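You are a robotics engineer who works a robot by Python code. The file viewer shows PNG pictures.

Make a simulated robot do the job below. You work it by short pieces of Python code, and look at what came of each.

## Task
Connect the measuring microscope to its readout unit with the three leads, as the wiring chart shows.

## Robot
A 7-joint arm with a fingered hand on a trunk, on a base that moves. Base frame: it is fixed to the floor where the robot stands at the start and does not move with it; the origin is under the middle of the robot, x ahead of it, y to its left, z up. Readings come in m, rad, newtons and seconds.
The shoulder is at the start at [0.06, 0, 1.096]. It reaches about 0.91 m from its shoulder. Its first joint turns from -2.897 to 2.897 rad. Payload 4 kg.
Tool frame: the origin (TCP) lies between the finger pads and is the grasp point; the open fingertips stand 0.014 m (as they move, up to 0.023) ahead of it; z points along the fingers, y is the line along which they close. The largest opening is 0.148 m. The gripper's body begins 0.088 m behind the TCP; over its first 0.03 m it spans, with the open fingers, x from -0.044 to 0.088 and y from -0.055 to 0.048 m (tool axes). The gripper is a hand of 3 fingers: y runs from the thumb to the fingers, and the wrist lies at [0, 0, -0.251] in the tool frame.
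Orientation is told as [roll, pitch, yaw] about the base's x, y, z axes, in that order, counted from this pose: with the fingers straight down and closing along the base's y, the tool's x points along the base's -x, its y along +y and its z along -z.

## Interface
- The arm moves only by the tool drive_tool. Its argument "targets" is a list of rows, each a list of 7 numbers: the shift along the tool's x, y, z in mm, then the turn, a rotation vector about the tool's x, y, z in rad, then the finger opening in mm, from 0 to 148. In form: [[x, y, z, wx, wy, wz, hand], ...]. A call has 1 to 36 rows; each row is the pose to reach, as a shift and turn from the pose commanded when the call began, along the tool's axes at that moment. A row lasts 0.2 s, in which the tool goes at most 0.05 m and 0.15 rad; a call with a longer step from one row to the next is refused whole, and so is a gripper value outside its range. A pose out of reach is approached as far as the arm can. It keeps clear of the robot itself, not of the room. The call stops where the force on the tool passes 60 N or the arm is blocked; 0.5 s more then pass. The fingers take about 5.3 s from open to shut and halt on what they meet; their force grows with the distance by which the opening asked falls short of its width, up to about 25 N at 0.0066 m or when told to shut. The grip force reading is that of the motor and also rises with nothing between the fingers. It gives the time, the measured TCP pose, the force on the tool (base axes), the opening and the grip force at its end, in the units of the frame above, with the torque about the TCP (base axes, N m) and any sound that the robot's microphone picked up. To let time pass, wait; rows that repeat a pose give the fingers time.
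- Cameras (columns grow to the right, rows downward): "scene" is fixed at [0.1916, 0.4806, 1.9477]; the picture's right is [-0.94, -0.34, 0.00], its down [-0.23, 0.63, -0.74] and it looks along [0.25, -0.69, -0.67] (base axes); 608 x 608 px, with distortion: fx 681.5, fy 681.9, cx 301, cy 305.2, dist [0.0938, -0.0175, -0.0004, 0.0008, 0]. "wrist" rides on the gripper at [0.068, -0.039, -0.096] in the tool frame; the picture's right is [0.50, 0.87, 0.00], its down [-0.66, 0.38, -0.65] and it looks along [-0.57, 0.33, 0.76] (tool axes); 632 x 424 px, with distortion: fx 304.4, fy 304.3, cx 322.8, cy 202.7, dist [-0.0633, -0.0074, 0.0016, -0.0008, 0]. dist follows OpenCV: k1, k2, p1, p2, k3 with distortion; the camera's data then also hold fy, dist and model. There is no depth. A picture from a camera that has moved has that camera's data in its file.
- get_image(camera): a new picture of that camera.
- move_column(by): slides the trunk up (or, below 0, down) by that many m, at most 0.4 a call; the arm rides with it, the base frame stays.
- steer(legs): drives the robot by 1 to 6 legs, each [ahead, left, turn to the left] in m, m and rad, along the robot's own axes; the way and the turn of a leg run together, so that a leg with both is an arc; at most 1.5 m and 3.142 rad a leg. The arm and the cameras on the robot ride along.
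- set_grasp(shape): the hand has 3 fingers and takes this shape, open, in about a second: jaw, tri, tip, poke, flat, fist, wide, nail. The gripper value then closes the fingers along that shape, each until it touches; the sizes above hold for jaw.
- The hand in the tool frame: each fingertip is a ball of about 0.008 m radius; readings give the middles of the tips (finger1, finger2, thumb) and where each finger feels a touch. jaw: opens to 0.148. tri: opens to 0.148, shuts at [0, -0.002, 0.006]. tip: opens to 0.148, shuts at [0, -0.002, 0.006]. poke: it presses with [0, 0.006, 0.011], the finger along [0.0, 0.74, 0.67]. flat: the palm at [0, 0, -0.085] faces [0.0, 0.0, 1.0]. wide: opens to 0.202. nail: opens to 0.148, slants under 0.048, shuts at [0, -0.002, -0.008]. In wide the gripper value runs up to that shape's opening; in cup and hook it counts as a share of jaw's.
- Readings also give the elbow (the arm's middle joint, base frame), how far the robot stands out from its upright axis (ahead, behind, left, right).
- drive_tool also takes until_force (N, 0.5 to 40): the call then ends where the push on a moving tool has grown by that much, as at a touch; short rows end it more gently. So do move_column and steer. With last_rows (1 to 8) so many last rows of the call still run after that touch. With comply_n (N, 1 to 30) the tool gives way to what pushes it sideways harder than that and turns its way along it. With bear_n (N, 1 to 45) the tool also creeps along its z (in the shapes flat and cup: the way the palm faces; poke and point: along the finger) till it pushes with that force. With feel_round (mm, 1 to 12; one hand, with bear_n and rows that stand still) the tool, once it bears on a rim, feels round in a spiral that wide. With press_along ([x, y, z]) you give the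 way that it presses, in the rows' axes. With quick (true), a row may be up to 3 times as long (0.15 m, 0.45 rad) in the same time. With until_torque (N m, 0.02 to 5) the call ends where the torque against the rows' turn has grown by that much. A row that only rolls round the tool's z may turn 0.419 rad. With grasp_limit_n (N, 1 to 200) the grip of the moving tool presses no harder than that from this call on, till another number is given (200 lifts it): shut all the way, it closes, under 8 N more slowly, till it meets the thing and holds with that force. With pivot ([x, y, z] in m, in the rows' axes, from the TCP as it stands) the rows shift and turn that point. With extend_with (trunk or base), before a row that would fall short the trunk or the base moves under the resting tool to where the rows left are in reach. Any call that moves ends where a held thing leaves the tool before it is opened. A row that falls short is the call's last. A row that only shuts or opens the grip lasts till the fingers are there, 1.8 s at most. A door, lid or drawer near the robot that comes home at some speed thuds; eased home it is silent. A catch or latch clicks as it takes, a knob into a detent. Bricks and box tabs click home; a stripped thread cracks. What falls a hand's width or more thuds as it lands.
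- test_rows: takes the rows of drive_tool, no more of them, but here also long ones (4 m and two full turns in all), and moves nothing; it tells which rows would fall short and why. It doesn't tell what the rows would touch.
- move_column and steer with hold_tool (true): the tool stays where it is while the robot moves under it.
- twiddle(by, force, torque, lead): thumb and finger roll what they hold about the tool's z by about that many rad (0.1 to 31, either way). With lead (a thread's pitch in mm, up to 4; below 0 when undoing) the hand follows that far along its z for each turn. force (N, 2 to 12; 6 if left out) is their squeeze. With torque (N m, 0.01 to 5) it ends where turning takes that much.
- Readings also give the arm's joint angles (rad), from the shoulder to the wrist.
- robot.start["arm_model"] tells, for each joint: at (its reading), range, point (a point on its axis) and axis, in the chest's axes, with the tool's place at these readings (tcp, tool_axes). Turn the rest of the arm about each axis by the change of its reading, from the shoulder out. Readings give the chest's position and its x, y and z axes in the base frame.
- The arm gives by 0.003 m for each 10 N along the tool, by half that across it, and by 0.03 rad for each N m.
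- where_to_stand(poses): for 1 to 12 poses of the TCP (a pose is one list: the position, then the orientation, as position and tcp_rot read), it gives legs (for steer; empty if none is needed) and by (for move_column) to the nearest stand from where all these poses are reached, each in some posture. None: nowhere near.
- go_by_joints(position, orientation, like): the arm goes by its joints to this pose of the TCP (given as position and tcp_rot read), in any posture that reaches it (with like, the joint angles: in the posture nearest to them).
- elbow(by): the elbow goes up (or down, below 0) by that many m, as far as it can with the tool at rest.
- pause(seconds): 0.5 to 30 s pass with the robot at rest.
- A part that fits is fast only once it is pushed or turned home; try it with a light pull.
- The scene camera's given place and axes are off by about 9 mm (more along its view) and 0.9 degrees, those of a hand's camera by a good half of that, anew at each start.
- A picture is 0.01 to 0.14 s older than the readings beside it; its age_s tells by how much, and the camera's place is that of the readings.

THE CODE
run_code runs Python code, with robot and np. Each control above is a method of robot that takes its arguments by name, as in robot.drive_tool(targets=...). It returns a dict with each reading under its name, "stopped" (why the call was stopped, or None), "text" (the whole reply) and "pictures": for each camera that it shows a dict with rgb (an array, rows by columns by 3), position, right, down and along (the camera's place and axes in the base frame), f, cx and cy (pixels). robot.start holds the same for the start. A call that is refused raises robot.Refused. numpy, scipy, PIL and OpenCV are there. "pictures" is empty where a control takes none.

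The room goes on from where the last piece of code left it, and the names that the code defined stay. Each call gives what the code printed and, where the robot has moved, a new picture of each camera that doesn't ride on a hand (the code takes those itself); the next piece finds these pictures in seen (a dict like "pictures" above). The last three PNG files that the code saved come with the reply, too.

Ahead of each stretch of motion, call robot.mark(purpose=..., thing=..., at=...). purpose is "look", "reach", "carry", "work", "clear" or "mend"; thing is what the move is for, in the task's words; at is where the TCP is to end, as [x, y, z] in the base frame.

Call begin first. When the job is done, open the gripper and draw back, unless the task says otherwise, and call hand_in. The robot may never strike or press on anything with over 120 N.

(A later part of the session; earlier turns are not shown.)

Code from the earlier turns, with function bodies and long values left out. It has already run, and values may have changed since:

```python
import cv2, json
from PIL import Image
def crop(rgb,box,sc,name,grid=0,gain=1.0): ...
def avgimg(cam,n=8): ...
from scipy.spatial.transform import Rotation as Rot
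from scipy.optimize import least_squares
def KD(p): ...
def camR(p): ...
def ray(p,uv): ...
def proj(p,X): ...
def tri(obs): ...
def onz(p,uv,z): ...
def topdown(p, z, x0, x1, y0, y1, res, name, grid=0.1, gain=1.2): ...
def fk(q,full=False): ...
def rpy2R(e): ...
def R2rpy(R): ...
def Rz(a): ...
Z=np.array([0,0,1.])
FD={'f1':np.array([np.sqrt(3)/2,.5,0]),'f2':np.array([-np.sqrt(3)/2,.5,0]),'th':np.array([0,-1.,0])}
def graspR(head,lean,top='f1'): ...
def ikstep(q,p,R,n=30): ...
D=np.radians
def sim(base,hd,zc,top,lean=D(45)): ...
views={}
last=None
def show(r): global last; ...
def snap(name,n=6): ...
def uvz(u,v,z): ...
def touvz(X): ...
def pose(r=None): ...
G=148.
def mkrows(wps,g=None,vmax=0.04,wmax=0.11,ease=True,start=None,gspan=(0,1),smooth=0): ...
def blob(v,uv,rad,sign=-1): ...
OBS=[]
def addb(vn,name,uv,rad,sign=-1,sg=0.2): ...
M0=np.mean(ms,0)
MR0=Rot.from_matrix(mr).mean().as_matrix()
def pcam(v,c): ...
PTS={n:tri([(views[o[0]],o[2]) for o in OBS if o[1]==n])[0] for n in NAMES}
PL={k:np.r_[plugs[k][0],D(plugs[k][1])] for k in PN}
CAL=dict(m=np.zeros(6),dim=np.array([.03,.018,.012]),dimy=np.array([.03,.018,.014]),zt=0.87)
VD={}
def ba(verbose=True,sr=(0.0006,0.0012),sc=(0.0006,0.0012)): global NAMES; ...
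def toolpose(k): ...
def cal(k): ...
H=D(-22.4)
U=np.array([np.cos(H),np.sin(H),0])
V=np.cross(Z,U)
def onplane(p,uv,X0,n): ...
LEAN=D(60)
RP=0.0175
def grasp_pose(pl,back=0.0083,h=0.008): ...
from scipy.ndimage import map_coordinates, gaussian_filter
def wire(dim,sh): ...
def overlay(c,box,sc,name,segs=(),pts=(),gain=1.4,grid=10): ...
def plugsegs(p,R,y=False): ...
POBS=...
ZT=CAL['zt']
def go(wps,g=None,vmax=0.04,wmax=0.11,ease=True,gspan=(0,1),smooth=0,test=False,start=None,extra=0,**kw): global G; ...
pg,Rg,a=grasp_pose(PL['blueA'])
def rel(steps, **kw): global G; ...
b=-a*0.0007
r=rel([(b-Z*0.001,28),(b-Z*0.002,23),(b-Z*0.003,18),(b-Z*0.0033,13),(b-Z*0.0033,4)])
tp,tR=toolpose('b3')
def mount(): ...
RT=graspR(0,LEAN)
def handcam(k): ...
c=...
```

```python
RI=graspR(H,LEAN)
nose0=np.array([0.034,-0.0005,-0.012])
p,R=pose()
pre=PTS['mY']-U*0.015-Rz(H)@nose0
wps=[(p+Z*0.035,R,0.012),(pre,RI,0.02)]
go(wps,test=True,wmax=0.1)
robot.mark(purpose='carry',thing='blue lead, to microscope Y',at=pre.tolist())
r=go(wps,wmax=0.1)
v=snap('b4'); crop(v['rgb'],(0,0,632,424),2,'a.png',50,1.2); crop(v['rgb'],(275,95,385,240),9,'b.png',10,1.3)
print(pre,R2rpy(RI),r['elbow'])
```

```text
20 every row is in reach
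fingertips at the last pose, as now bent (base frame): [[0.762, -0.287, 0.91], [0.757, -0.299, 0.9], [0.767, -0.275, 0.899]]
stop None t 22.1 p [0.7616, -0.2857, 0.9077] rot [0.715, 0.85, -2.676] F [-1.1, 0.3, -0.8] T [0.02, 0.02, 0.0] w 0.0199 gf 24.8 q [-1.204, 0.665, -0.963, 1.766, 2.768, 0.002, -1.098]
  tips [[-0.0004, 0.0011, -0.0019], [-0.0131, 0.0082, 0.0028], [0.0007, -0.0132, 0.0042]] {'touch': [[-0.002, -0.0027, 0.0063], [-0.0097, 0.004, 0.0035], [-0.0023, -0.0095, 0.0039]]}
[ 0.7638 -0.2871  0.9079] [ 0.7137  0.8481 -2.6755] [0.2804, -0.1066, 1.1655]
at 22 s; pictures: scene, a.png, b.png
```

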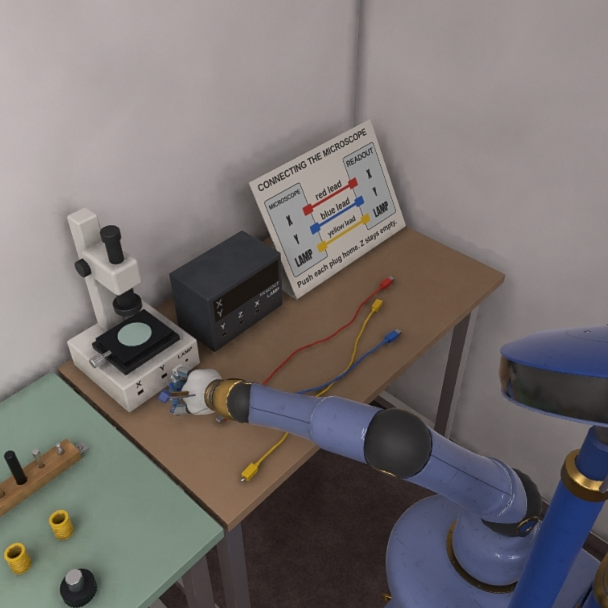

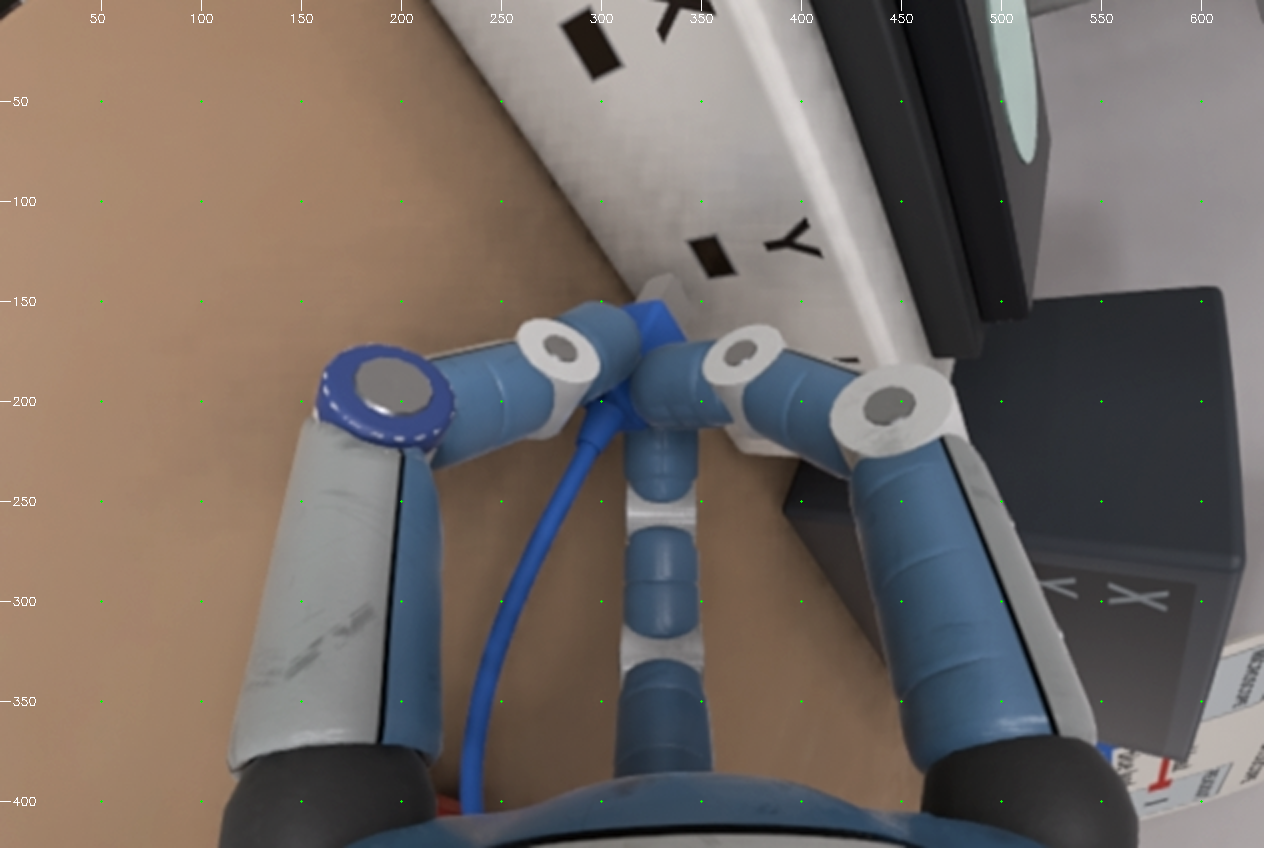

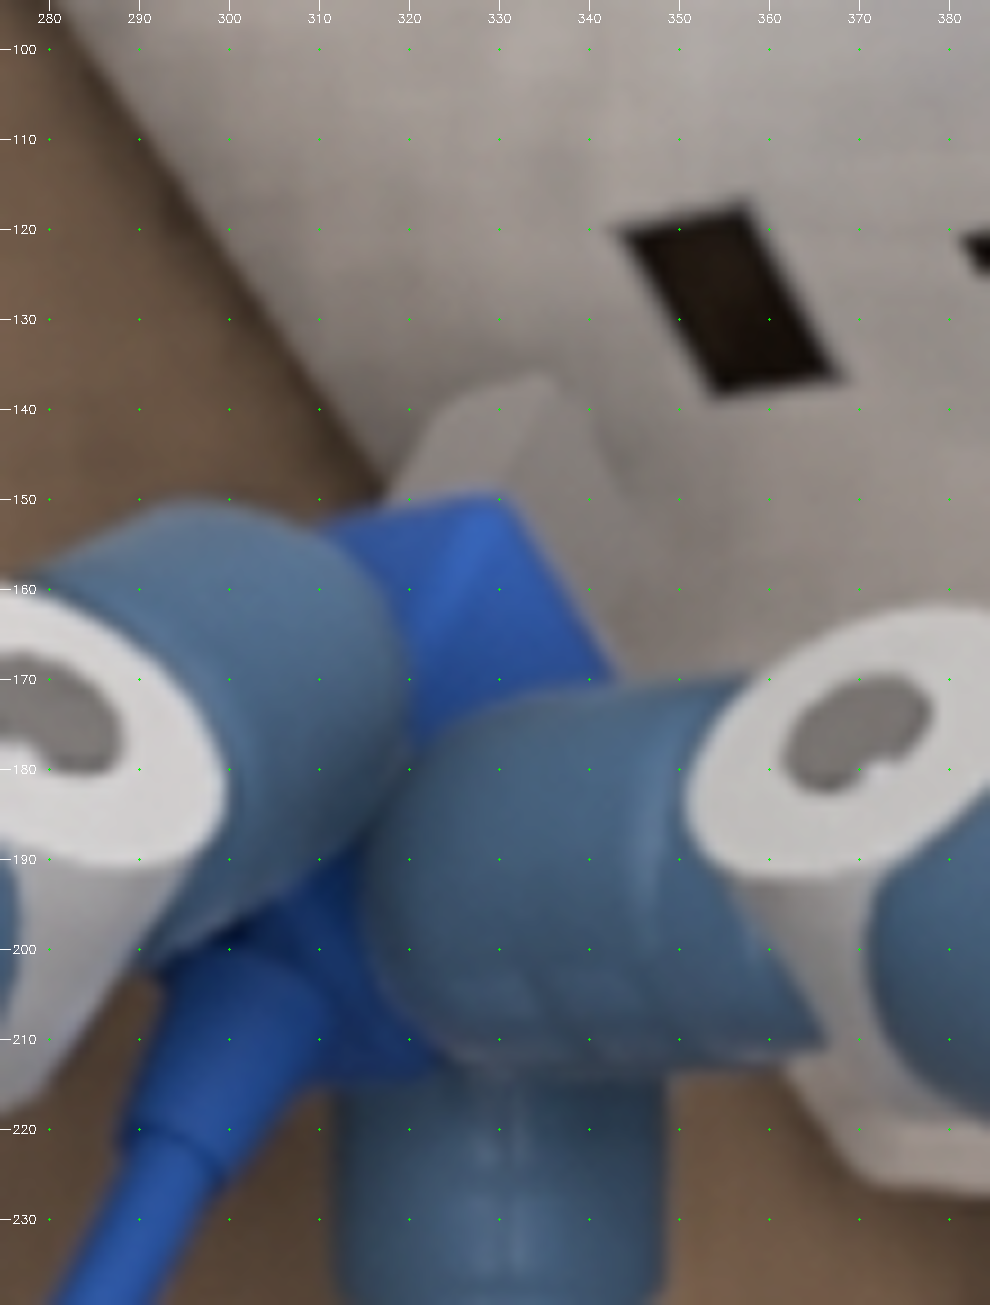

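```python
def edgefind(v,A,B,n=8,rng=2.5,sg=0.6):
    im=v.setdefault('sm',np.stack([gaussian_filter(v['rgbf'][...,i],sg) for i in range(3)],-1))
    A=np.array(A,float);B=np.array(B,float); d=(B-A)/np.linalg.norm(B-A); nn=np.array([-d[1],d[0]]); out=[]
    ts=np.arange(-rng,rng+.01,0.1)
    for s in np.linspace(0,1,n):
        P=A+(B-A)*s; prof=0
        for o in (-1,0,1):
            Q=P+o*d+ts[:,None]*nn
            prof=prof+np.stack([map_coordinates(im[...,i],[Q[:,1],Q[:,0]],order=3,prefilter=False) for i in range(3)],1)
        g=np.linalg.norm(np.gradient(prof,axis=0),axis=1); i=np.argmax(g)
        if 0<i<len(ts)-1: out.append(P+ts[i]*nn)
    return np.array(out).reshape(-1,2)
# model edges in mm: name -> (A,B,rA,rB,side): a cone from A to B seen at its silhouette; side = outward direction
def model(q):
    L,W,Hh,rb,sl,sw,sh,rl,r0,r1=q
    return {'bTL':([-L+2,W-rb,Hh-rb],[L-2,W-rb,Hh-rb],0,0,[0,0,1]),
     'bTR':([-L+2,-W+rb,Hh-rb],[L-2,-W+rb,Hh-rb],rb,rb,[0,-1,1]),
     'bBL':([-L+2,W-rb,-Hh+rb],[L-2,W-rb,-Hh+rb],rb,rb,[0,1,-1]),
     'bFT':([L-rb,W-2,Hh-rb],[L-rb,-W+2,Hh-rb],rb,rb,[1,0,1]),
     'bFL':([L-rb,W-rb,-Hh+2],[L-rb,W-rb,Hh-2],rb,rb,[1,1,0]),
     'bRR':([-L+rb,-W+rb,-Hh+2],[-L+rb,-W+rb,Hh-2],rb,rb,[-1,-1,0]),
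     'bRB':([-L+rb,W-2,-Hh+rb],[-L+rb,-W+2,-Hh+rb],rb,rb,[-1,0,-1]),
     'sTL':([L+4,sw,sh],[L+sl-1.5,sw,sh],0,0,[0,0,1]),
     'sTR':([L+4,-sw,sh],[L+sl-1.5,-sw,sh],0,0,[0,0,1]),
     'sBL':([L+4,sw,-sh],[L+sl-2,sw,-sh],0,0,[0,0,-1]),
     'sFT':([L+sl,sw-1.5,sh],[L+sl,-sw+1.5,sh],0,0,[1,0,0]),
     'sFL':([L+sl+.5,sw,-sh+2],[L+sl+.5,sw,sh-1.5],0,0,[1,0,0]),
     'rL':([-L-2,0,0],[-L-rl+1,0,0],r0,r1,[0,1,-1]),
     'rR':([-L-4,0,0],[-L-rl+1,0,0],r0-(r0-r1)*2/(rl-3),r1,[0,-1,1])}
def edge2d(c,p,R,e):
    A=p+R@np.array(e[0])/1000;B=p+R@np.array(e[1])/1000
    n=np.cross(B-A,A-c['position']); n/=np.linalg.norm(n); n*=np.sign(n@(R@np.array(e[4],float)))
    return pcam(c,(np.array([A+n*e[2]/1000,B+n*e[3]/1000])-c['position'])@np.array([c['right'],c['down'],c['along']]).T)
def edist(ab,P):
    d=ab[1]-ab[0]; d/=np.linalg.norm(d); return (P-ab[0])@np.array([-d[1],d[0]])
Q=np.array([14.6,7.5,6.1,1.0,11.3,6,4,10,3.7,2.6])
def collect(c,p,R,spec,mod,rng=2.5):
    out={}
    for k,(s0,s1) in spec.items():
        ab=edge2d(c,p,R,mod[k]); A=ab[0]+(ab[1]-ab[0])*s0;B=ab[0]+(ab[1]-ab[0])*s1
        out[k]=edgefind(c,A,B,max(3,int(np.linalg.norm(B-A)/2.5)),rng)
    return out
def drawfit(c,p,R,pts,mod,box,sc=9,gain=1.6):
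    b=crop(c['rgb'],box,sc,None,10,gain); f=lambda uv: tuple(int(round(t)) for t in ((uv-box[:2]+.5)*sc))
    for k in mod:
        ab=edge2d(c,p,R,mod[k]); cv2.line(b,f(ab[0]),f(ab[1]),(0,255,0),1,cv2.LINE_AA)
        for P in pts.get(k,[]): cv2.circle(b,f(P),2,(255,0,255),-1)
    return b
A_=(0,1)
specs={('b2','blueA'):dict(bTR=A_,bBL=(0.9,1),bFT=A_,bFL=A_,bRR=(0.5,1),bRB=(0,0.2),sTL=A_,sTR=A_,sFT=A_,sFL=A_,rL=A_,rR=A_),
('b1','blueA'):dict(bTR=A_,bFT=A_,bFL=(0.4,1),bRR=(0.6,1),sTL=A_,sTR=A_,sFT=A_,sFL=A_),
('b1','redA'):dict(bTR=A_,bBL=(0.4,0.75),sTL=A_,sTR=A_,sFT=A_,rR=A_),
('a4','blueA'):dict(bTR=A_,bBL=A_,bFT=A_,bFL=A_,bRR=(0.5,1),sTL=A_,sTR=A_,sFT=A_),
('a4','redA'):dict(bTR=A_,bBL=A_,bFT=A_,bFL=A_,bRR=(0.5,1),sTL=A_,sTR=A_,sFT=A_)}
CC={k:cal(k) for k in ['b1','b2','a4']}
def tabpose(pl): return np.r_[pl[:2],ZT+0.0062],Rz(pl[2])
EP={k:collect(CC[k[0]],*tabpose(PL[k[1]]),specs[k],model(Q)) for k in specs}
def res(x):
    mod=model(x[:10]); out=[(x[:10]-Q)/np.array([1,1,1,.3,1,.5,.5,.1,1,1])]
    for j,k in enumerate(specs):
        d=x[10+4*j:14+4*j]; p,R=tabpose(PL[k[1]]); out+=[d/np.array([.5,.5,.5,.01])]
        for e,P in EP[k].items(): out.append(edist(edge2d(CC[k[0]],p+d[:3]/1000,Rz(d[3])@R,mod[e]),P)/0.35)
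    return np.concatenate(out)
s=least_squares(res,np.r_[Q,np.zeros(20)],loss='soft_l1'); print(s.x[:10],s.x[10:].reshape(-1,4),s.cost,len(s.fun)); QU=s.x[:10]
p,R=tabpose(PL['blueA']); p=p+s.x[10:13]/1000;R=Rz(s.x[13])@R
ring=R.T@(onplane(CC['b2'],(283.3,222.7),p,Z)-p); print(ring)
Image.fromarray(drawfit(CC['b2'],p,R,EP[('b2','blueA')],model(QU),(265,125,355,240))).save('a.png')
```

```text
[14.6348  7.7074  6.4686  0.8114 11.434   5.9769  4.0909 10.0006  4.2052  2.9971] [[ 0.3745 -0.1067  0.5179  0.0045]
 [ 0.1019 -0.0256 -0.1163  0.0024]
 [-0.5781 -0.2653  0.66   -0.0047]
 [ 0.0663 -0.0238 -0.2497  0.0003]
 [-0.0061 -0.21   -0.1028 -0.0031]] 26.460346425649576 256
[-0.0248  0.0001  0.    ]
at 22 s; pictures: a.png
```

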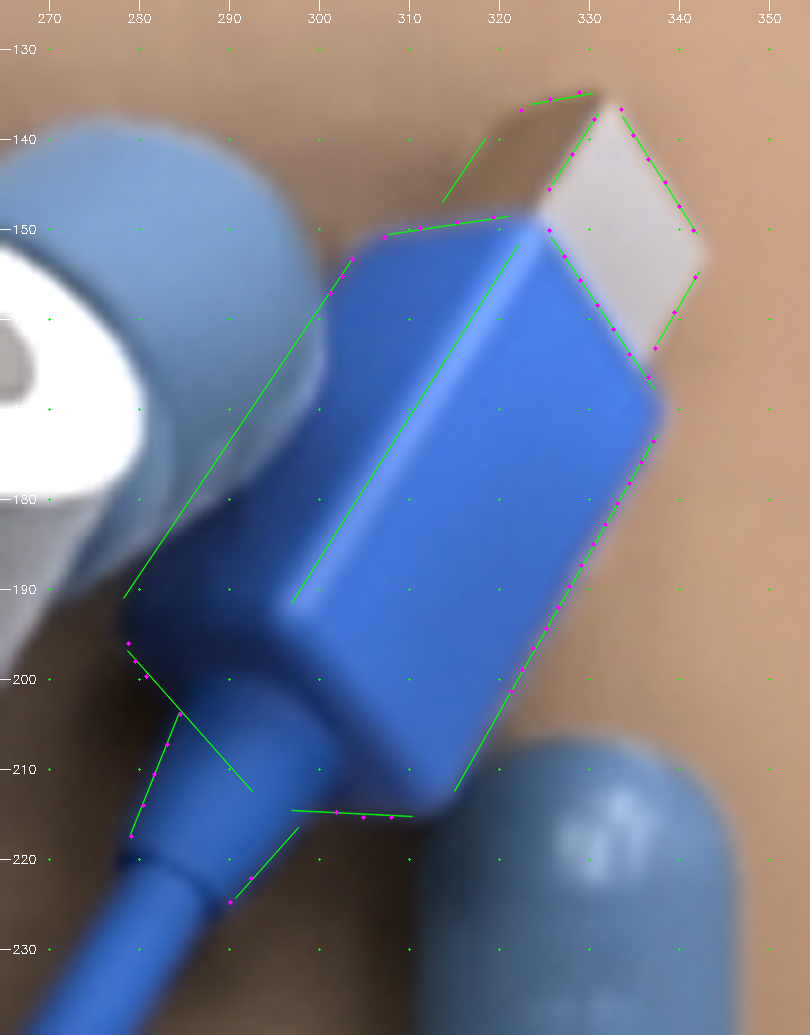

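```python
def inhand(k,spec,mod,pts,x0=None,box=(275,115,365,240),name='a.png',ylat=None,nose=26.5,rng=2.0):
    c=handcam(k); tips=np.array(views[k]['last']['fingertips'])@RT.T*1000
    yl=tips[1:,1].mean() if ylat is None else ylat; xp=tips[1:,0].mean()
    x=np.array([7,yl,-11.5,0,0,0.]) if x0 is None else np.array(x0,float); E={}
    def PR(x): return x[:3]/1000,Rot.from_euler('xyz',x[3:],degrees=True).as_matrix()
    def res(x):
        p,R=PR(x); ax=x[:3]+R[:,0]*(xp-x[0])/R[0,0]
        out=[[(ax[1]-yl)/0.5,x[3]/4,x[5]/3]]
        for X,uv,sg in pts: out.append((proj(c,p+R@np.array(X)/1000)[0]-uv)/sg)
        for e,P in E.items(): out.append(edist(edge2d(c,p,R,mod[e]),P)/0.4)
        return np.concatenate(out)
    x=least_squares(res,x).x
    for it in range(2):
        E=collect(c,*PR(x),spec,mod,rng); s=least_squares(res,x,loss='soft_l1'); x=s.x
    C=np.linalg.inv(s.jac.T@s.jac); p,R=PR(x)
    ns=np.array([PR(y)[0]*1000+PR(y)[1][:,0]*nose for y in np.random.multivariate_normal(x,C,200)])
    print('pose',x.round(2),'sd',np.sqrt(np.diag(C)).round(2),'cost',round(s.cost,1),len(s.fun),'nose',(p*1000+R[:,0]*nose).round(2),ns.std(0).round(2)); print('tips',tips.round(1).tolist())
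    if name: Image.fromarray(drawfit(c,p,R,E,mod,box)).save(name)
    return p,R
sp=dict(bFT=(0,0.9),bFL=(0.1,1),sTL=A_,sTR=A_,sFT=A_,sFL=A_,rL=A_,rR=A_)
inhand('b3',sp,model(QU),[((-24.8,0,0),(294.3,222.7),.4),((26,6,4.1),(341,135),1)],name='b.png')
sp=dict(bFT=(0,0.9),bFL=(0.1,1),sTL=A_,sBL=A_,sFL=A_,rL=A_,rR=A_,bRR=(0.5,1))
hp,hR=inhand('b4',sp,model(QU),[((-24.8,0,0),(293.6,222.8),.4),((26,6,4.1),(336,136.3),1)])
addb('b4','mY',(355.6,127.7),18,sg=0.3); addb('b4','mX',(295.3,22),0+19,sg=1e3) if False else None
def sockq(vn,name,corners,sg=0.25):
    v=views[vn]; C=np.array(corners,float); Ls=[]
    for i in range(4):
        A,B=C[i],C[(i+1)%4]; P=edgefind(v,A+(B-A)*.2,A+(B-A)*.8,8,2.0); m=P.mean(0); d=np.linalg.svd(P-m)[2][0]; Ls.append(np.cross(np.r_[m,1],np.r_[m+d,1]))
    K=[np.cross(Ls[i-1],Ls[i]) for i in range(4)]; K=[k/k[2] for k in K]; cc=np.cross(np.cross(K[0],K[2]),np.cross(K[1],K[3])); cc=cc[:2]/cc[2]
    OBS[:]=[o for o in OBS if not(o[0]==vn and o[1]==name)]; OBS.append((vn,name,cc,sg)); return np.array(K)[:,:2]
K1=sockq('b4','mY',[(342.7,120),(357.7,116.5),(368.3,137),(353.5,139)])
K2=sockq('b4','mX',[(279.5,13),(295,3.5),(311.5,32),(296,40)])
ba(False); c=cal('b4'); print(CAL,VD['b4'])
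for K,n in [(K1,'mY'),(K2,'mX')]: print(touvz(PTS[n]),[(touvz(onplane(c,uv,PTS[n],U)-PTS[n])*1000)[1:].round(2) for uv in K])
tp,tR=toolpose('b4'); wp=tp+tR@RT.T@hp; wR=tR@RT.T@hR
print('nose rel',touvz(wp+wR[:,0]*0.0265-PTS['mY'])*1000,Rot.from_matrix(Rz(-H)@wR).as_euler('xyz',degrees=True))
```

```text
pose [  7.95  -1.61 -11.98  -0.25   1.35  -0.3 ] sd [0.55 0.48 0.63 0.83 0.57 0.48] cost 5.1 42 nose [ 34.44  -1.75 -12.61] [0.52 0.35 0.43]
tips [[-0.5, -0.2, 3.5], [-0.8, -13.0, -6.4], [0.6, 11.8, -7.3]]
pose [  8.42  -2.22 -14.33   0.95   4.96  -1.1 ] sd [0.57 0.57 0.73 0.97 0.79 0.63] cost 9.4 40 nose [ 34.82  -2.73 -16.62] [0.56 0.32 0.44]
tips [[-1.5, -1.2, 1.1], [-1.2, -13.7, -7.7], [0.6, 11.8, -7.3]]
{'m': array([ 0.0029, -0.0061, -0.0052, -0.0107,  0.0037,  0.0003]), 'dim': array([0.0291, 0.0152, 0.0125]), 'dimy': array([0.0299, 0.0152, 0.0122]), 'zt': np.float64(0.8597394733954917)} [-0.0013  0.0005 -0.0007  0.001   0.0002  0.0016]
[0.8632 0.0238 0.8972] [array([ 6.57, -4.46]), array([6.47, 4.59]), array([-6.7 ,  4.63]), array([-6.45, -4.52])]
[0.8632 0.0835 0.8973] [array([ 6.59, -4.57]), array([6.57, 4.65]), array([-6.58,  4.62]), array([-6.59, -4.62])]
nose rel [-14.1497   0.3535  -6.0695] [ 0.9605  4.8267 -1.2644]
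at 22 s; pictures: b.png, a.png
```

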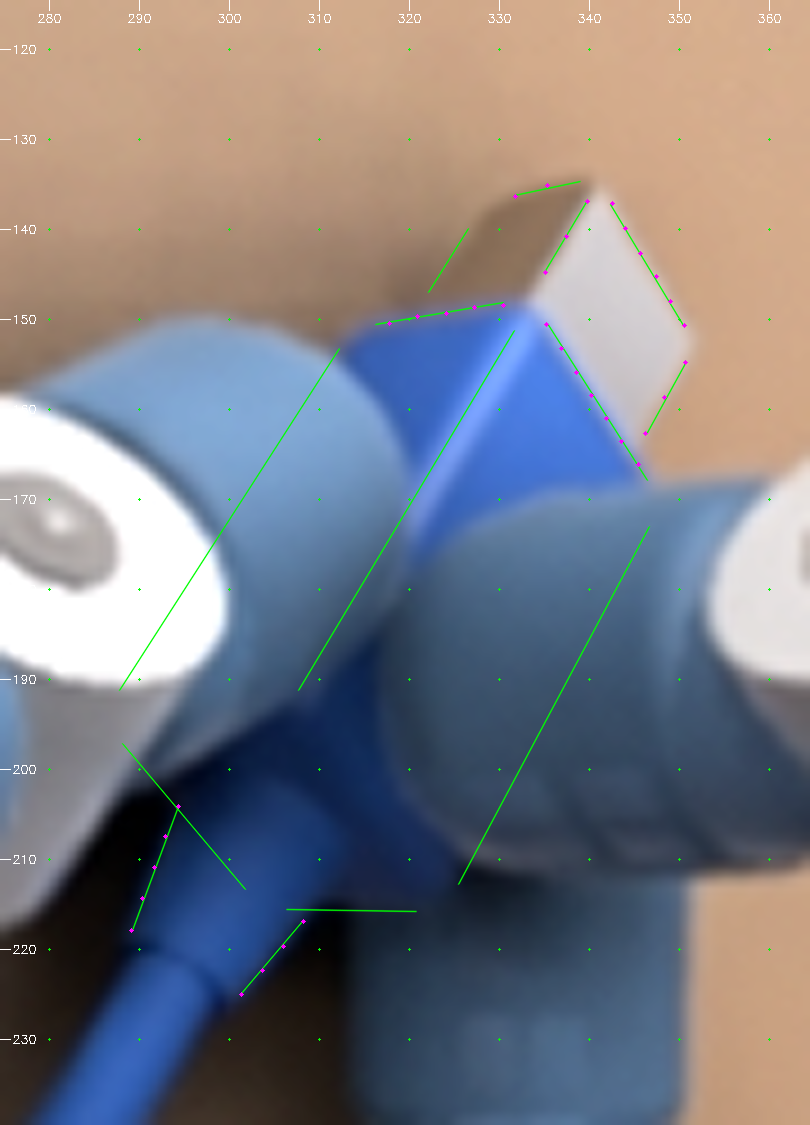

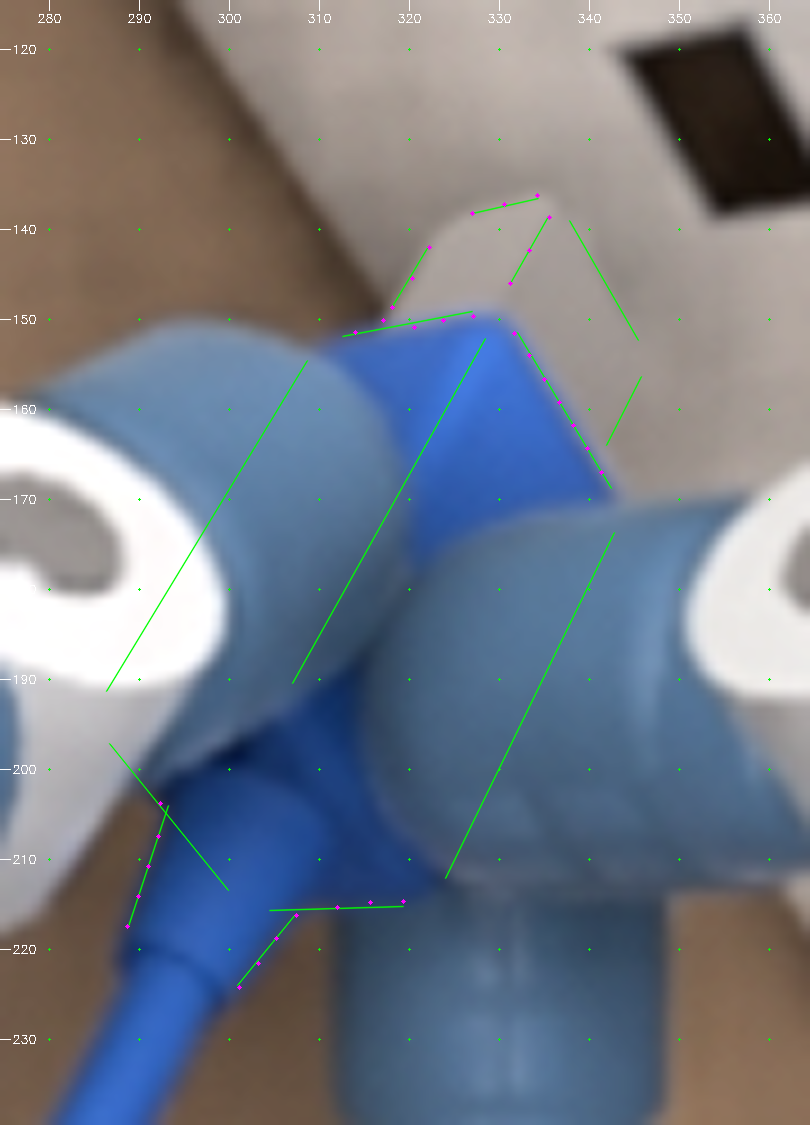

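```python
POBS+=[('b2','blueA',(1,1,1),(324.7,147.5),.5),('b2','blueA',(1,-1,1),(339.3,169.3),.5),('b2','blueA',(-1,-1,1),(313.5,215.3),.5),('b2','blueA',(1,1,-1),(305.2,150.8),.5)]
addb('b4','mYl',(397,120),19,sg=0.6)
ba(True); ZT=CAL['zt']
CC={k:cal(k) for k in ['b1','b2','a4']}
s=least_squares(res,np.r_[Q,np.zeros(20)],loss='soft_l1'); print(s.x[:10],s.x[10:].reshape(-1,4),s.cost,len(s.fun)); QU=s.x[:10]
p,R=tabpose(PL['blueA']); p=p+s.x[10:13]/1000;R=Rz(s.x[13])@R
ring=R.T@(onplane(CC['b2'],(283.3,222.7),p,Z)-p)*1000; print(ring)
hp,hR=inhand('b4',sp,model(QU),[(ring,(293.6,222.8),.4),((26,6,4.1),(336,136.3),1)],name=None)
def plugrel(k,hp,hR,sock,nose=0.0265):
    tp,tR=toolpose(k); wp=tp+tR@RT.T@hp; wR=tR@RT.T@hR
    print('nose rel',touvz(wp+wR[:,0]*nose-PTS[sock])*1000,Rot.from_matrix(Rz(-H)@wR).as_euler('xyz',degrees=True))
def inspose(hp,hR,sock,depth,nose=0.0265):
    R=Rz(H)@hR.T@RT
    return PTS[sock]+U*(depth-nose)-R@RT.T@hp,R
plugrel('b4',hp,hR,'mY')
go([inspose(hp,hR,'mY',-0.003),inspose(hp,hR,'mY',0.016)],test=True,vmax=0.004,wmax=0.02,start=toolpose('b4'))
```

```text
f [0.483  0.1673]
f [1.5732 0.3955]
f [ 0.2006 -1.3719]
f [ 0.8436 -0.9674]
f [ 0.0576 -1.1355]
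f [-1.9863  0.0276]
cost 60.52035485965024 332 118
m [ 0.003  -0.0062 -0.0053 -0.0107  0.0038  0.0004] [0.0004 0.0003 0.0005 0.0008 0.0009 0.0013]
[0.0291 0.0151 0.0126] [0.0299 0.0152 0.0123] 0.8597181775777306 0.0005795426869861708
mL [ 0.7846 -0.3622  0.8972] [ 0.8634 -0.0358  0.8972] [0.0007 0.0004 0.0006]
mX [ 0.8299 -0.2516  0.8975] [0.8632 0.0836 0.8975] [0.0008 0.0004 0.0006]
mY [ 0.8072 -0.3068  0.8974] [0.8632 0.0239 0.8974] [0.0006 0.0004 0.0005]
mYl [ 0.8077 -0.3069  0.9216] [0.8637 0.0241 0.9216] [0.0007 0.0004 0.0005]
rL [ 0.6839 -0.6052  0.8975] [ 0.8629 -0.2989  0.8975] [0.0009 0.0006 0.0007]
rX [ 0.7045 -0.5573  0.897 ] [ 0.8637 -0.2468  0.897 ] [0.0009 0.0005 0.0007]
rXl [ 0.7049 -0.5574  0.92  ] [ 0.8641 -0.2468  0.92  ] [0.0008 0.0005 0.0007]
rY [ 0.7436 -0.4612  0.8974] [ 0.8632 -0.143   0.8974] [0.0008 0.0005 0.0007]
rYl [ 0.744  -0.4612  0.9216] [ 0.8637 -0.1429  0.9216] [0.0008 0.0005 0.0007]
rZ [ 0.7243 -0.5092  0.8971] [ 0.8637 -0.1948  0.8971] [0.0008 0.0005 0.0007]
rZl [ 0.7243 -0.5093  0.9203] [ 0.8637 -0.1948  0.9203] [0.0008 0.0005 0.0006]
redA [ 0.6545 -0.2843] 69.49545365437038 [0.0005 0.0003 0.0068]
blueA [ 0.6758 -0.2202] 58.692980180602625 [0.0006 0.0004 0.0072]
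yelA [ 0.5563 -0.1716] 75.00950141455412 [0.0007 0.0007 0.0175]
blueB [ 0.3958 -0.6299] -90.95972352352568 [0.0006 0.0006 0.012 ]
yelB [ 0.4602 -0.7044] -98.34772952356467 [0.0007 0.0007 0.0126]
redB [ 0.4609 -0.7889] -2429.303347825573 [0.0014 0.0012    nan]
S [ 0.0019  0.0086  0.0039 -0.0059 -0.0124  0.0114] None
a0 [ 0.0001 -0.0005  0.001  -0.0008 -0.0009 -0.0002] [ 0.0001 -0.0003  0.0011 -0.0004  0.0001  0.001 ]
a1 [ 0.0001  0.001  -0.0004 -0.0002 -0.0004 -0.0006] [ 0.0003  0.0015 -0.0011 -0.0014  0.0004 -0.0018]
a2 [-0.0003  0.0002 -0.     -0.0009  0.0018  0.    ] [-0.0004  0.      0.0007 -0.0013  0.0019 -0.0013]
a3 [ 0.0004 -0.0004 -0.0001  0.0005 -0.002  -0.0004] [-0.0002 -0.0006 -0.0005  0.     -0.0028 -0.0008]
a4 [-0.0005  0.0006 -0.0002  0.0005 -0.0007 -0.0003] [-0.0003  0.0004 -0.0005  0.0001 -0.0018  0.0002]
b1 [-0.0007 -0.0013  0.0005  0.0008  0.0002 -0.0004] [-0.0014 -0.0009  0.0007  0.0017  0.0003 -0.0011]
b2 [-0.0005  0.0005 -0.0001 -0.0004 -0.0007 -0.0008] [-0.0005  0.0016  0.     -0.0008 -0.0014 -0.0015]
b4 [-0.0012  0.0005 -0.0007  0.001   0.0002  0.0016] [-0.0028  0.0001 -0.0007  0.002   0.0002  0.0029]
[14.6126  7.6957  6.4566  0.8145 11.4136  5.9677  4.0876 10.0006  4.1992  2.9872] [[ 0.0269 -0.1288  0.0157  0.0023]
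 [ 0.1398 -0.0205 -0.0645  0.0005]
 [-0.5318 -0.2778  0.7252 -0.0042]
 [ 0.1026  0.0021 -0.1787 -0.0014]
 [ 0.0559 -0.2221 -0.0403 -0.0025]] 25.44509795096463 256
[-24.7844   0.1378   0.    ]
pose [  7.49  -1.41 -13.63   1.04   4.61  -0.82] sd [0.43 0.42 0.55 0.97 0.64 0.51] cost 7.6 40 nose [ 33.9   -1.79 -15.76] [0.46 0.27 0.37]
tips [[-1.5, -1.2, 1.1], [-1.2, -13.7, -7.7], [0.6, 11.8, -7.3]]
nose rel [-14.9476   1.2227  -5.3297] [ 1.0403  4.4814 -0.978 ]
11 every row is in reach
fingertips at the last pose, as now bent (base frame): [[0.788, -0.299, 0.911], [0.784, -0.311, 0.902], [0.795, -0.288, 0.901]]
at 22 s; pictures: scene
```

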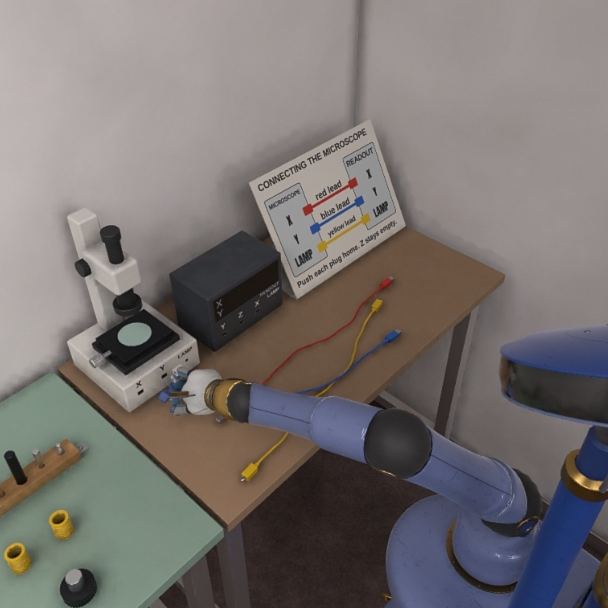

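```python
PL['redB'][2]=D(-108)
tgt=inspose(hp,hR,'mY',-0.003)
r=go([tgt],vmax=0.005,wmax=0.03,start=toolpose('b4')); print(tgt[0],R2rpy(tgt[1]))
v=snap('b5'); crop(v['rgb'],(275,95,385,240),9,'b.png',10,1.3)
def sockpred(k,n,w=0.00655,h=0.0046):
    return proj(cal(k),np.array([PTS[n]+V*a*w+Z*b*h for a,b in [(1,-1),(1,1),(-1,1),(-1,-1)]]))
print(sockpred('b5','mY'),sockpred('b5','mX'),proj(cal('b5'),PTS['mYl']))
crop(v['rgb'],(230,0,430,200),5,'a.png',10,1.3)
```

```text
stop None t 23.8 p [0.7727, -0.2909, 0.907] rot [0.825, 0.885, -2.573] F [-0.1, -0.9, 0.0] T [-0.03, 0.02, 0.03] w 0.0199 gf 24.6 q [-1.271, 0.782, -1.1, 1.784, 2.618, 0.129, -0.862]
  tips [[0.0007, 0.0013, -0.0016], [-0.0118, 0.0078, 0.0027], [0.0007, -0.0132, 0.0042]] {'touch': [[-0.0012, -0.0032, 0.0057], [-0.0101, 0.0043, 0.0041], [-0.002, -0.0099, 0.0041]]}
[ 0.7726 -0.2909  0.9103] [ 0.8292  0.8828 -2.5725]
[[329.1727 135.0673]
 [343.862  131.835 ]
 [354.7922 151.4888]
 [340.3927 153.9191]] [[262.5323  24.1734]
 [277.9857  15.0261]
 [295.1632  45.0061]
 [279.7472  52.4755]] [[384.224  134.3673]]
at 24 s; pictures: scene, b.png, a.png
```

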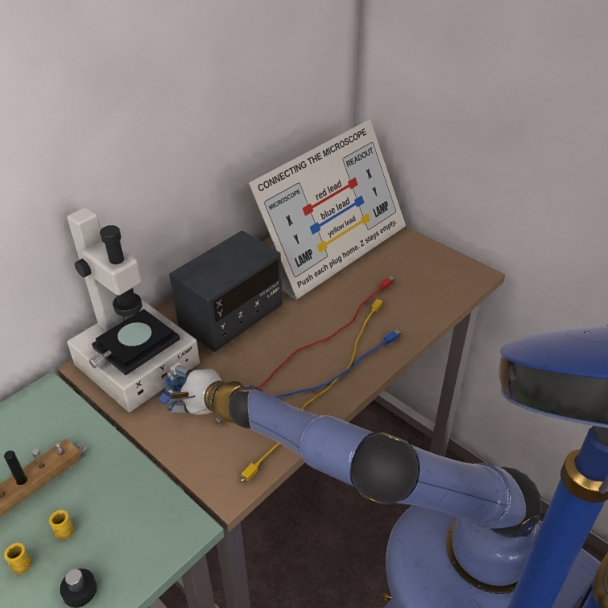

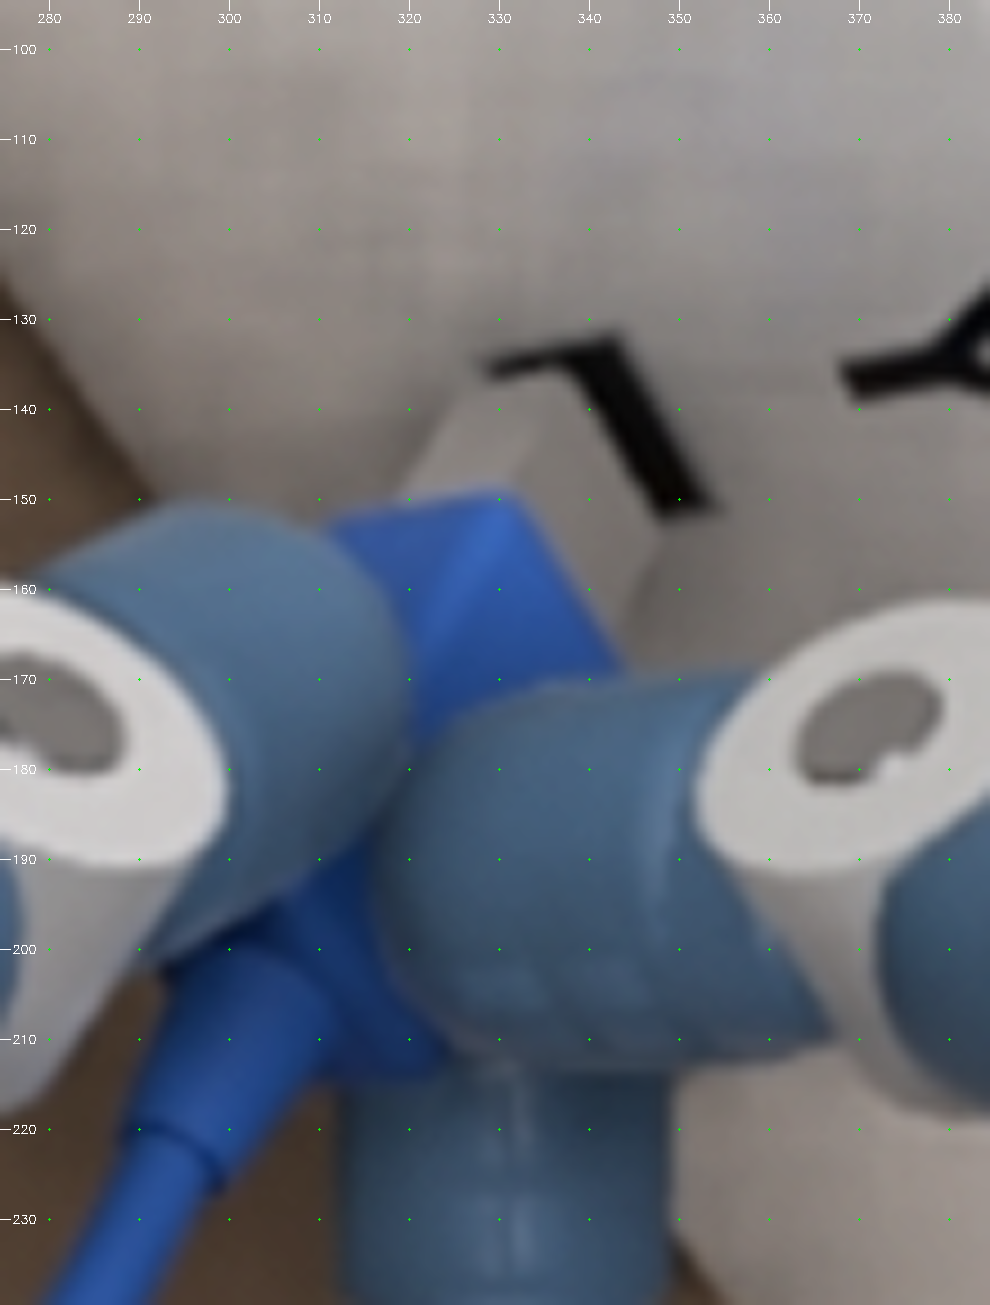

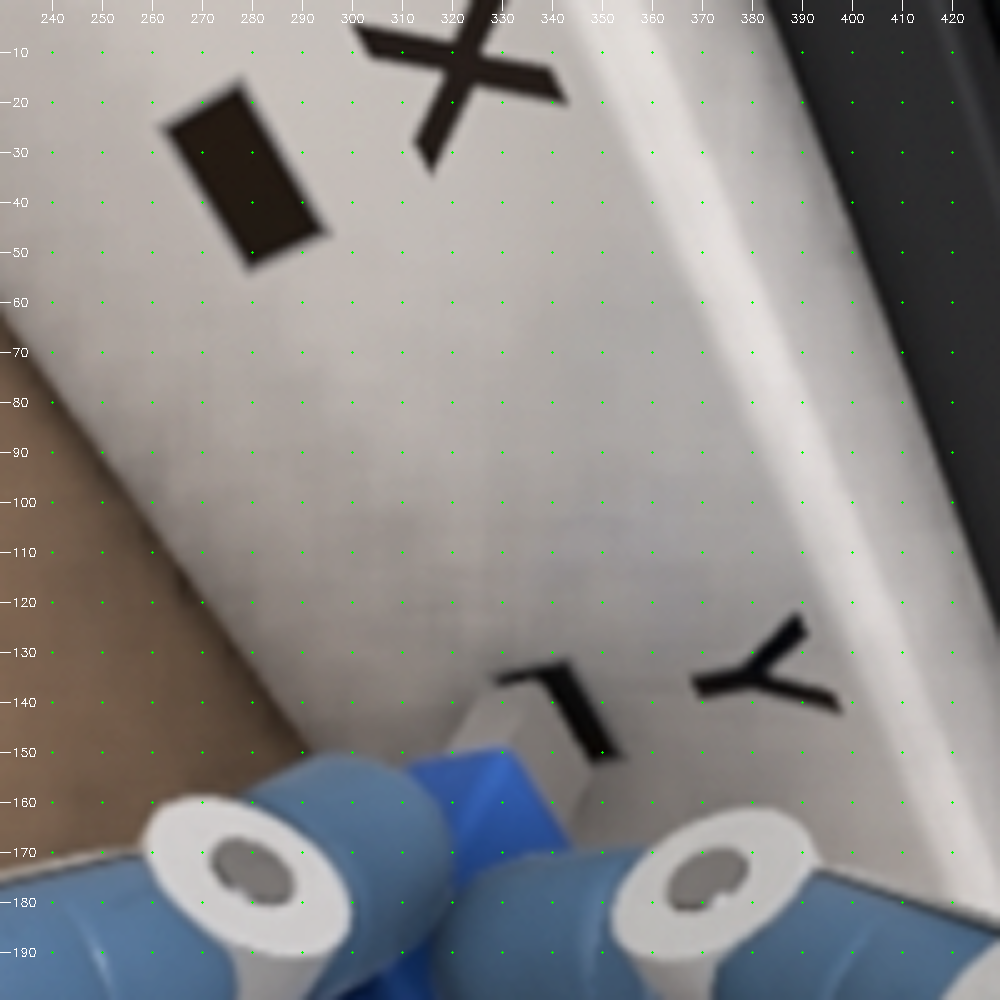

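```python
K2=sockq('b5','mX',sockpred('b5','mX'))
addb('b5','mYl',(383,134),19,sg=0.6)
pr=sockpred('b5','mY'); d=np.array([(327.7,135.2),(343.3,131.3),(354.3,151.4)])-pr[:3]; print(d)
OBS.append(('b5','mY',proj(cal('b5'),PTS['mY'])[0]+(d[0]+d[2])/2,0.4))
ba(False); v=views['b5']; R=camR(v)@MR0.T; print(v['position']-R@M0,toolpose('b5')[0],CAL['m'])
sp=dict(bFT=(0,0.9),bFL=(0.1,1),sTL=A_,sBL=A_,sFL=(0.3,1),sFT=A_,sTR=(0,0.7),rL=A_,rR=A_,bRR=(0.5,1))
hp,hR=inhand('b5',sp,model(QU),[(ring,(293.6,222.8),.4),((26,6,4.1),(337.3,135.8),1)])
plugrel('b5',hp,hR,'mY')
```

```text
[[-1.4727  0.1327]
 [-0.562  -0.535 ]
 [-0.4922 -0.0888]]
[ 0.774  -0.2905  0.908 ] [ 0.7733 -0.2905  0.908 ] [ 0.003  -0.0061 -0.0053 -0.0106  0.0037  0.0006]
pose [  8.2   -2.01 -13.87   0.67   2.66  -0.11] sd [0.47 0.46 0.6  0.89 0.57 0.48] cost 9.9 48 nose [ 34.67  -2.06 -15.1 ] [0.5  0.3  0.41]
tips [[-0.8, -0.8, 1.9], [-0.8, -12.7, -6.8], [0.6, 11.8, -7.3]]
nose rel [-1.8926  0.4639 -1.462 ] [-0.2382 -1.8927  0.8238]
at 24 s; pictures: a.png
```

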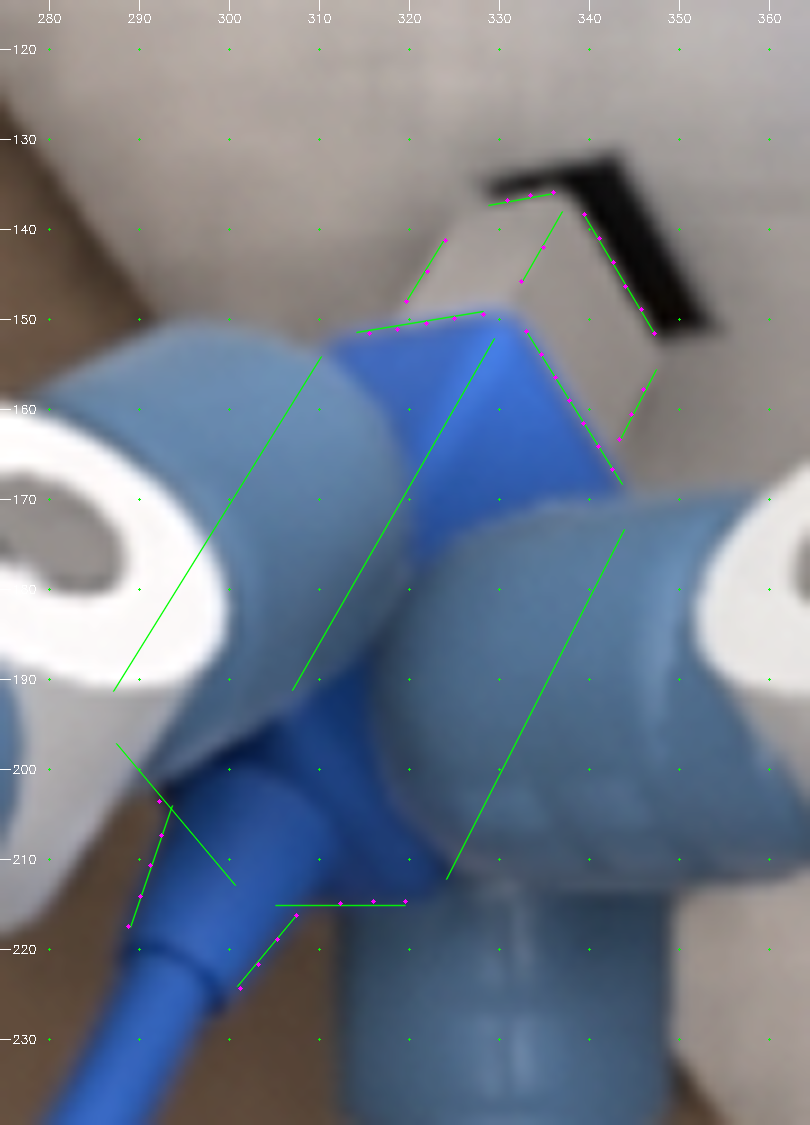

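```python
def F(r=None):
    r=r or last; return touvz(np.array(r['ft_force'])).round(1),touvz(np.array(r['torque'])).round(2)
robot.mark(purpose='work',thing='blue lead, push into microscope Y',at=inspose(hp,hR,'mY',0.012)[0].tolist())
c0=Z*0.0013-V*0.0005
r=rel([(c0,G)]+[(c0+U*d/1000,G) for d in np.arange(1.5,16,1.5)],until_force=6); print(F())
v=snap('b6'); plugrel('b6',hp,hR,'mY'); crop(v['rgb'],(275,95,385,240),8,'b.png',10,1.3)
```

```text
stop stopped in row 11: the force on the tool changed by as much as was asked; the commanded pose now lies on the row's line, as far along as the tool got t 26.4 p [0.7801, -0.2962, 0.9112] rot [0.822, 0.885, -2.577] F [-1.8, 0.1, -0.4] T [0.03, 0.01, -0.01] w 0.0195 gf 24.9 q [-1.241, 0.799, -1.098, 1.744, 2.428, 0.129, -0.667]
  tips [[0.0011, 0.002, -0.0009], [-0.0118, 0.0078, 0.0027], [0.0007, -0.0132, 0.0042]] {'touch': [[-0.0032, -0.0015, 0.0035], [-0.0102, 0.0039, 0.0036], [-0.0017, -0.0107, 0.0039]]}
(array([-1.7, -0.6, -0.4]), array([ 0.02,  0.02, -0.01]))
nose rel [ 7.4468 -1.5323  0.6813] [-0.1917 -1.7647  0.8326]
at 26 s; pictures: scene, b.png
```

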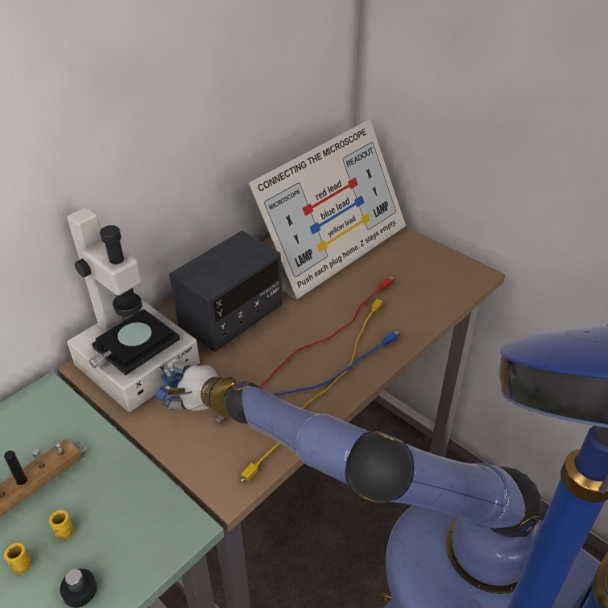

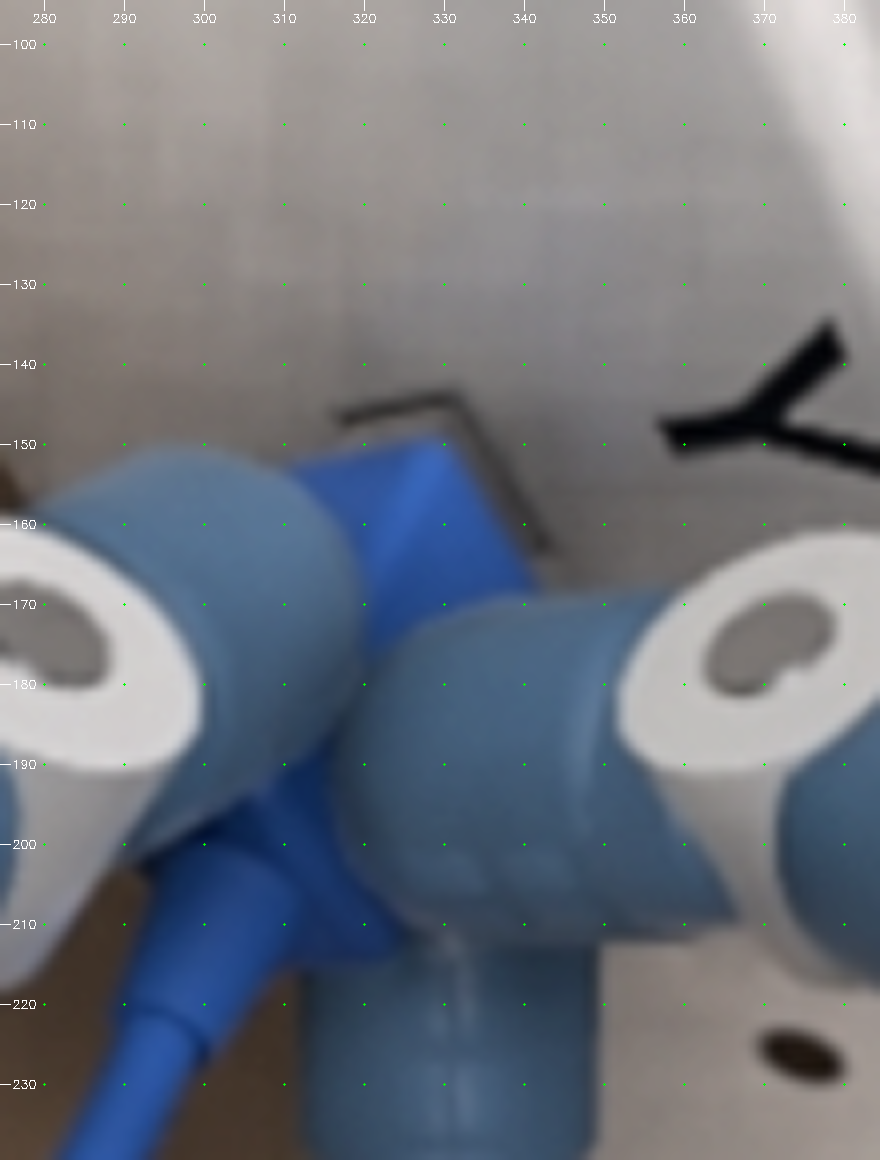

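```python
r=rel([(U*d/1000,G) for d in np.arange(2,13,1.5)],until_force=18); print(F()); print(r['text'])
v=snap('b7'); plugrel('b7',hp,hR,'mY'); crop(v['rgb'],(275,95,385,240),8,'b.png',10,1.3)
```

```text
stop None t 28.6 p [0.7876, -0.2964, 0.9101] rot [0.818, 0.88, -2.579] F [-15.4, 6.4, -2.1] T [0.07, 0.17, -0.02] w 0.0196 gf 24.9 q [-1.199, 0.791, -1.056, 1.71, 2.402, 0.108, -0.663]
  tips [[0.0006, 0.0017, -0.0011], [-0.0124, 0.008, 0.0024], [0.0007, -0.0132, 0.0042]] {'touch': [[-0.0032, -0.0021, 0.0019], [-0.0106, 0.0049, 0.0041], [-0.0026, -0.0097, 0.0037]], 'heard': 'snap'}
(array([-16.7,   0. ,  -2.1]), array([-0.  ,  0.18, -0.02]))
t: 28.6
position: [0.7876, -0.2964, 0.9101]
tcp_rot: [0.818, 0.88, -2.579]
ft_force: [-15.4, 6.4, -2.1]
torque: [0.07, 0.17, -0.02]
grip_width: 0.0196
grip_force: 24.9
shape: jaw
fingertips: [[0.0006, 0.0017, -0.0011], [-0.0124, 0.008, 0.0024], [0.0007, -0.0132, 0.0042]]
touch: [[-0.0032, -0.0021, 0.0019], [-0.0106, 0.0049, 0.0041], [-0.0026, -0.0097, 0.0037]]
joint angles: [-1.199, 0.791, -1.056, 1.71, 2.402, 0.108, -0.663]
elbow: [0.3024, -0.0897, 1.141]
joints allow a turn about the tool's z of: [4.189, -3.84]
trunk travel left (down, up): [-0.351, 0.239]
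robot x, y, heading: [0.05, -0.2249, -0.408]
stands out: [0.722, 0.343, 0.343, 0.31]
chest position: [0.0474, -0.2243, 0.9167]
chest axes: [[0.9183, -0.3958, 0.0013], [0.3958, 0.9183, -0.0002], [-0.0012, 0.0007, 1.0]]
heard: snap
nose rel [14.4623 -0.1364  0.4636] [-0.2415 -1.5658  0.8165]
at 29 s; pictures: scene, b.png
```

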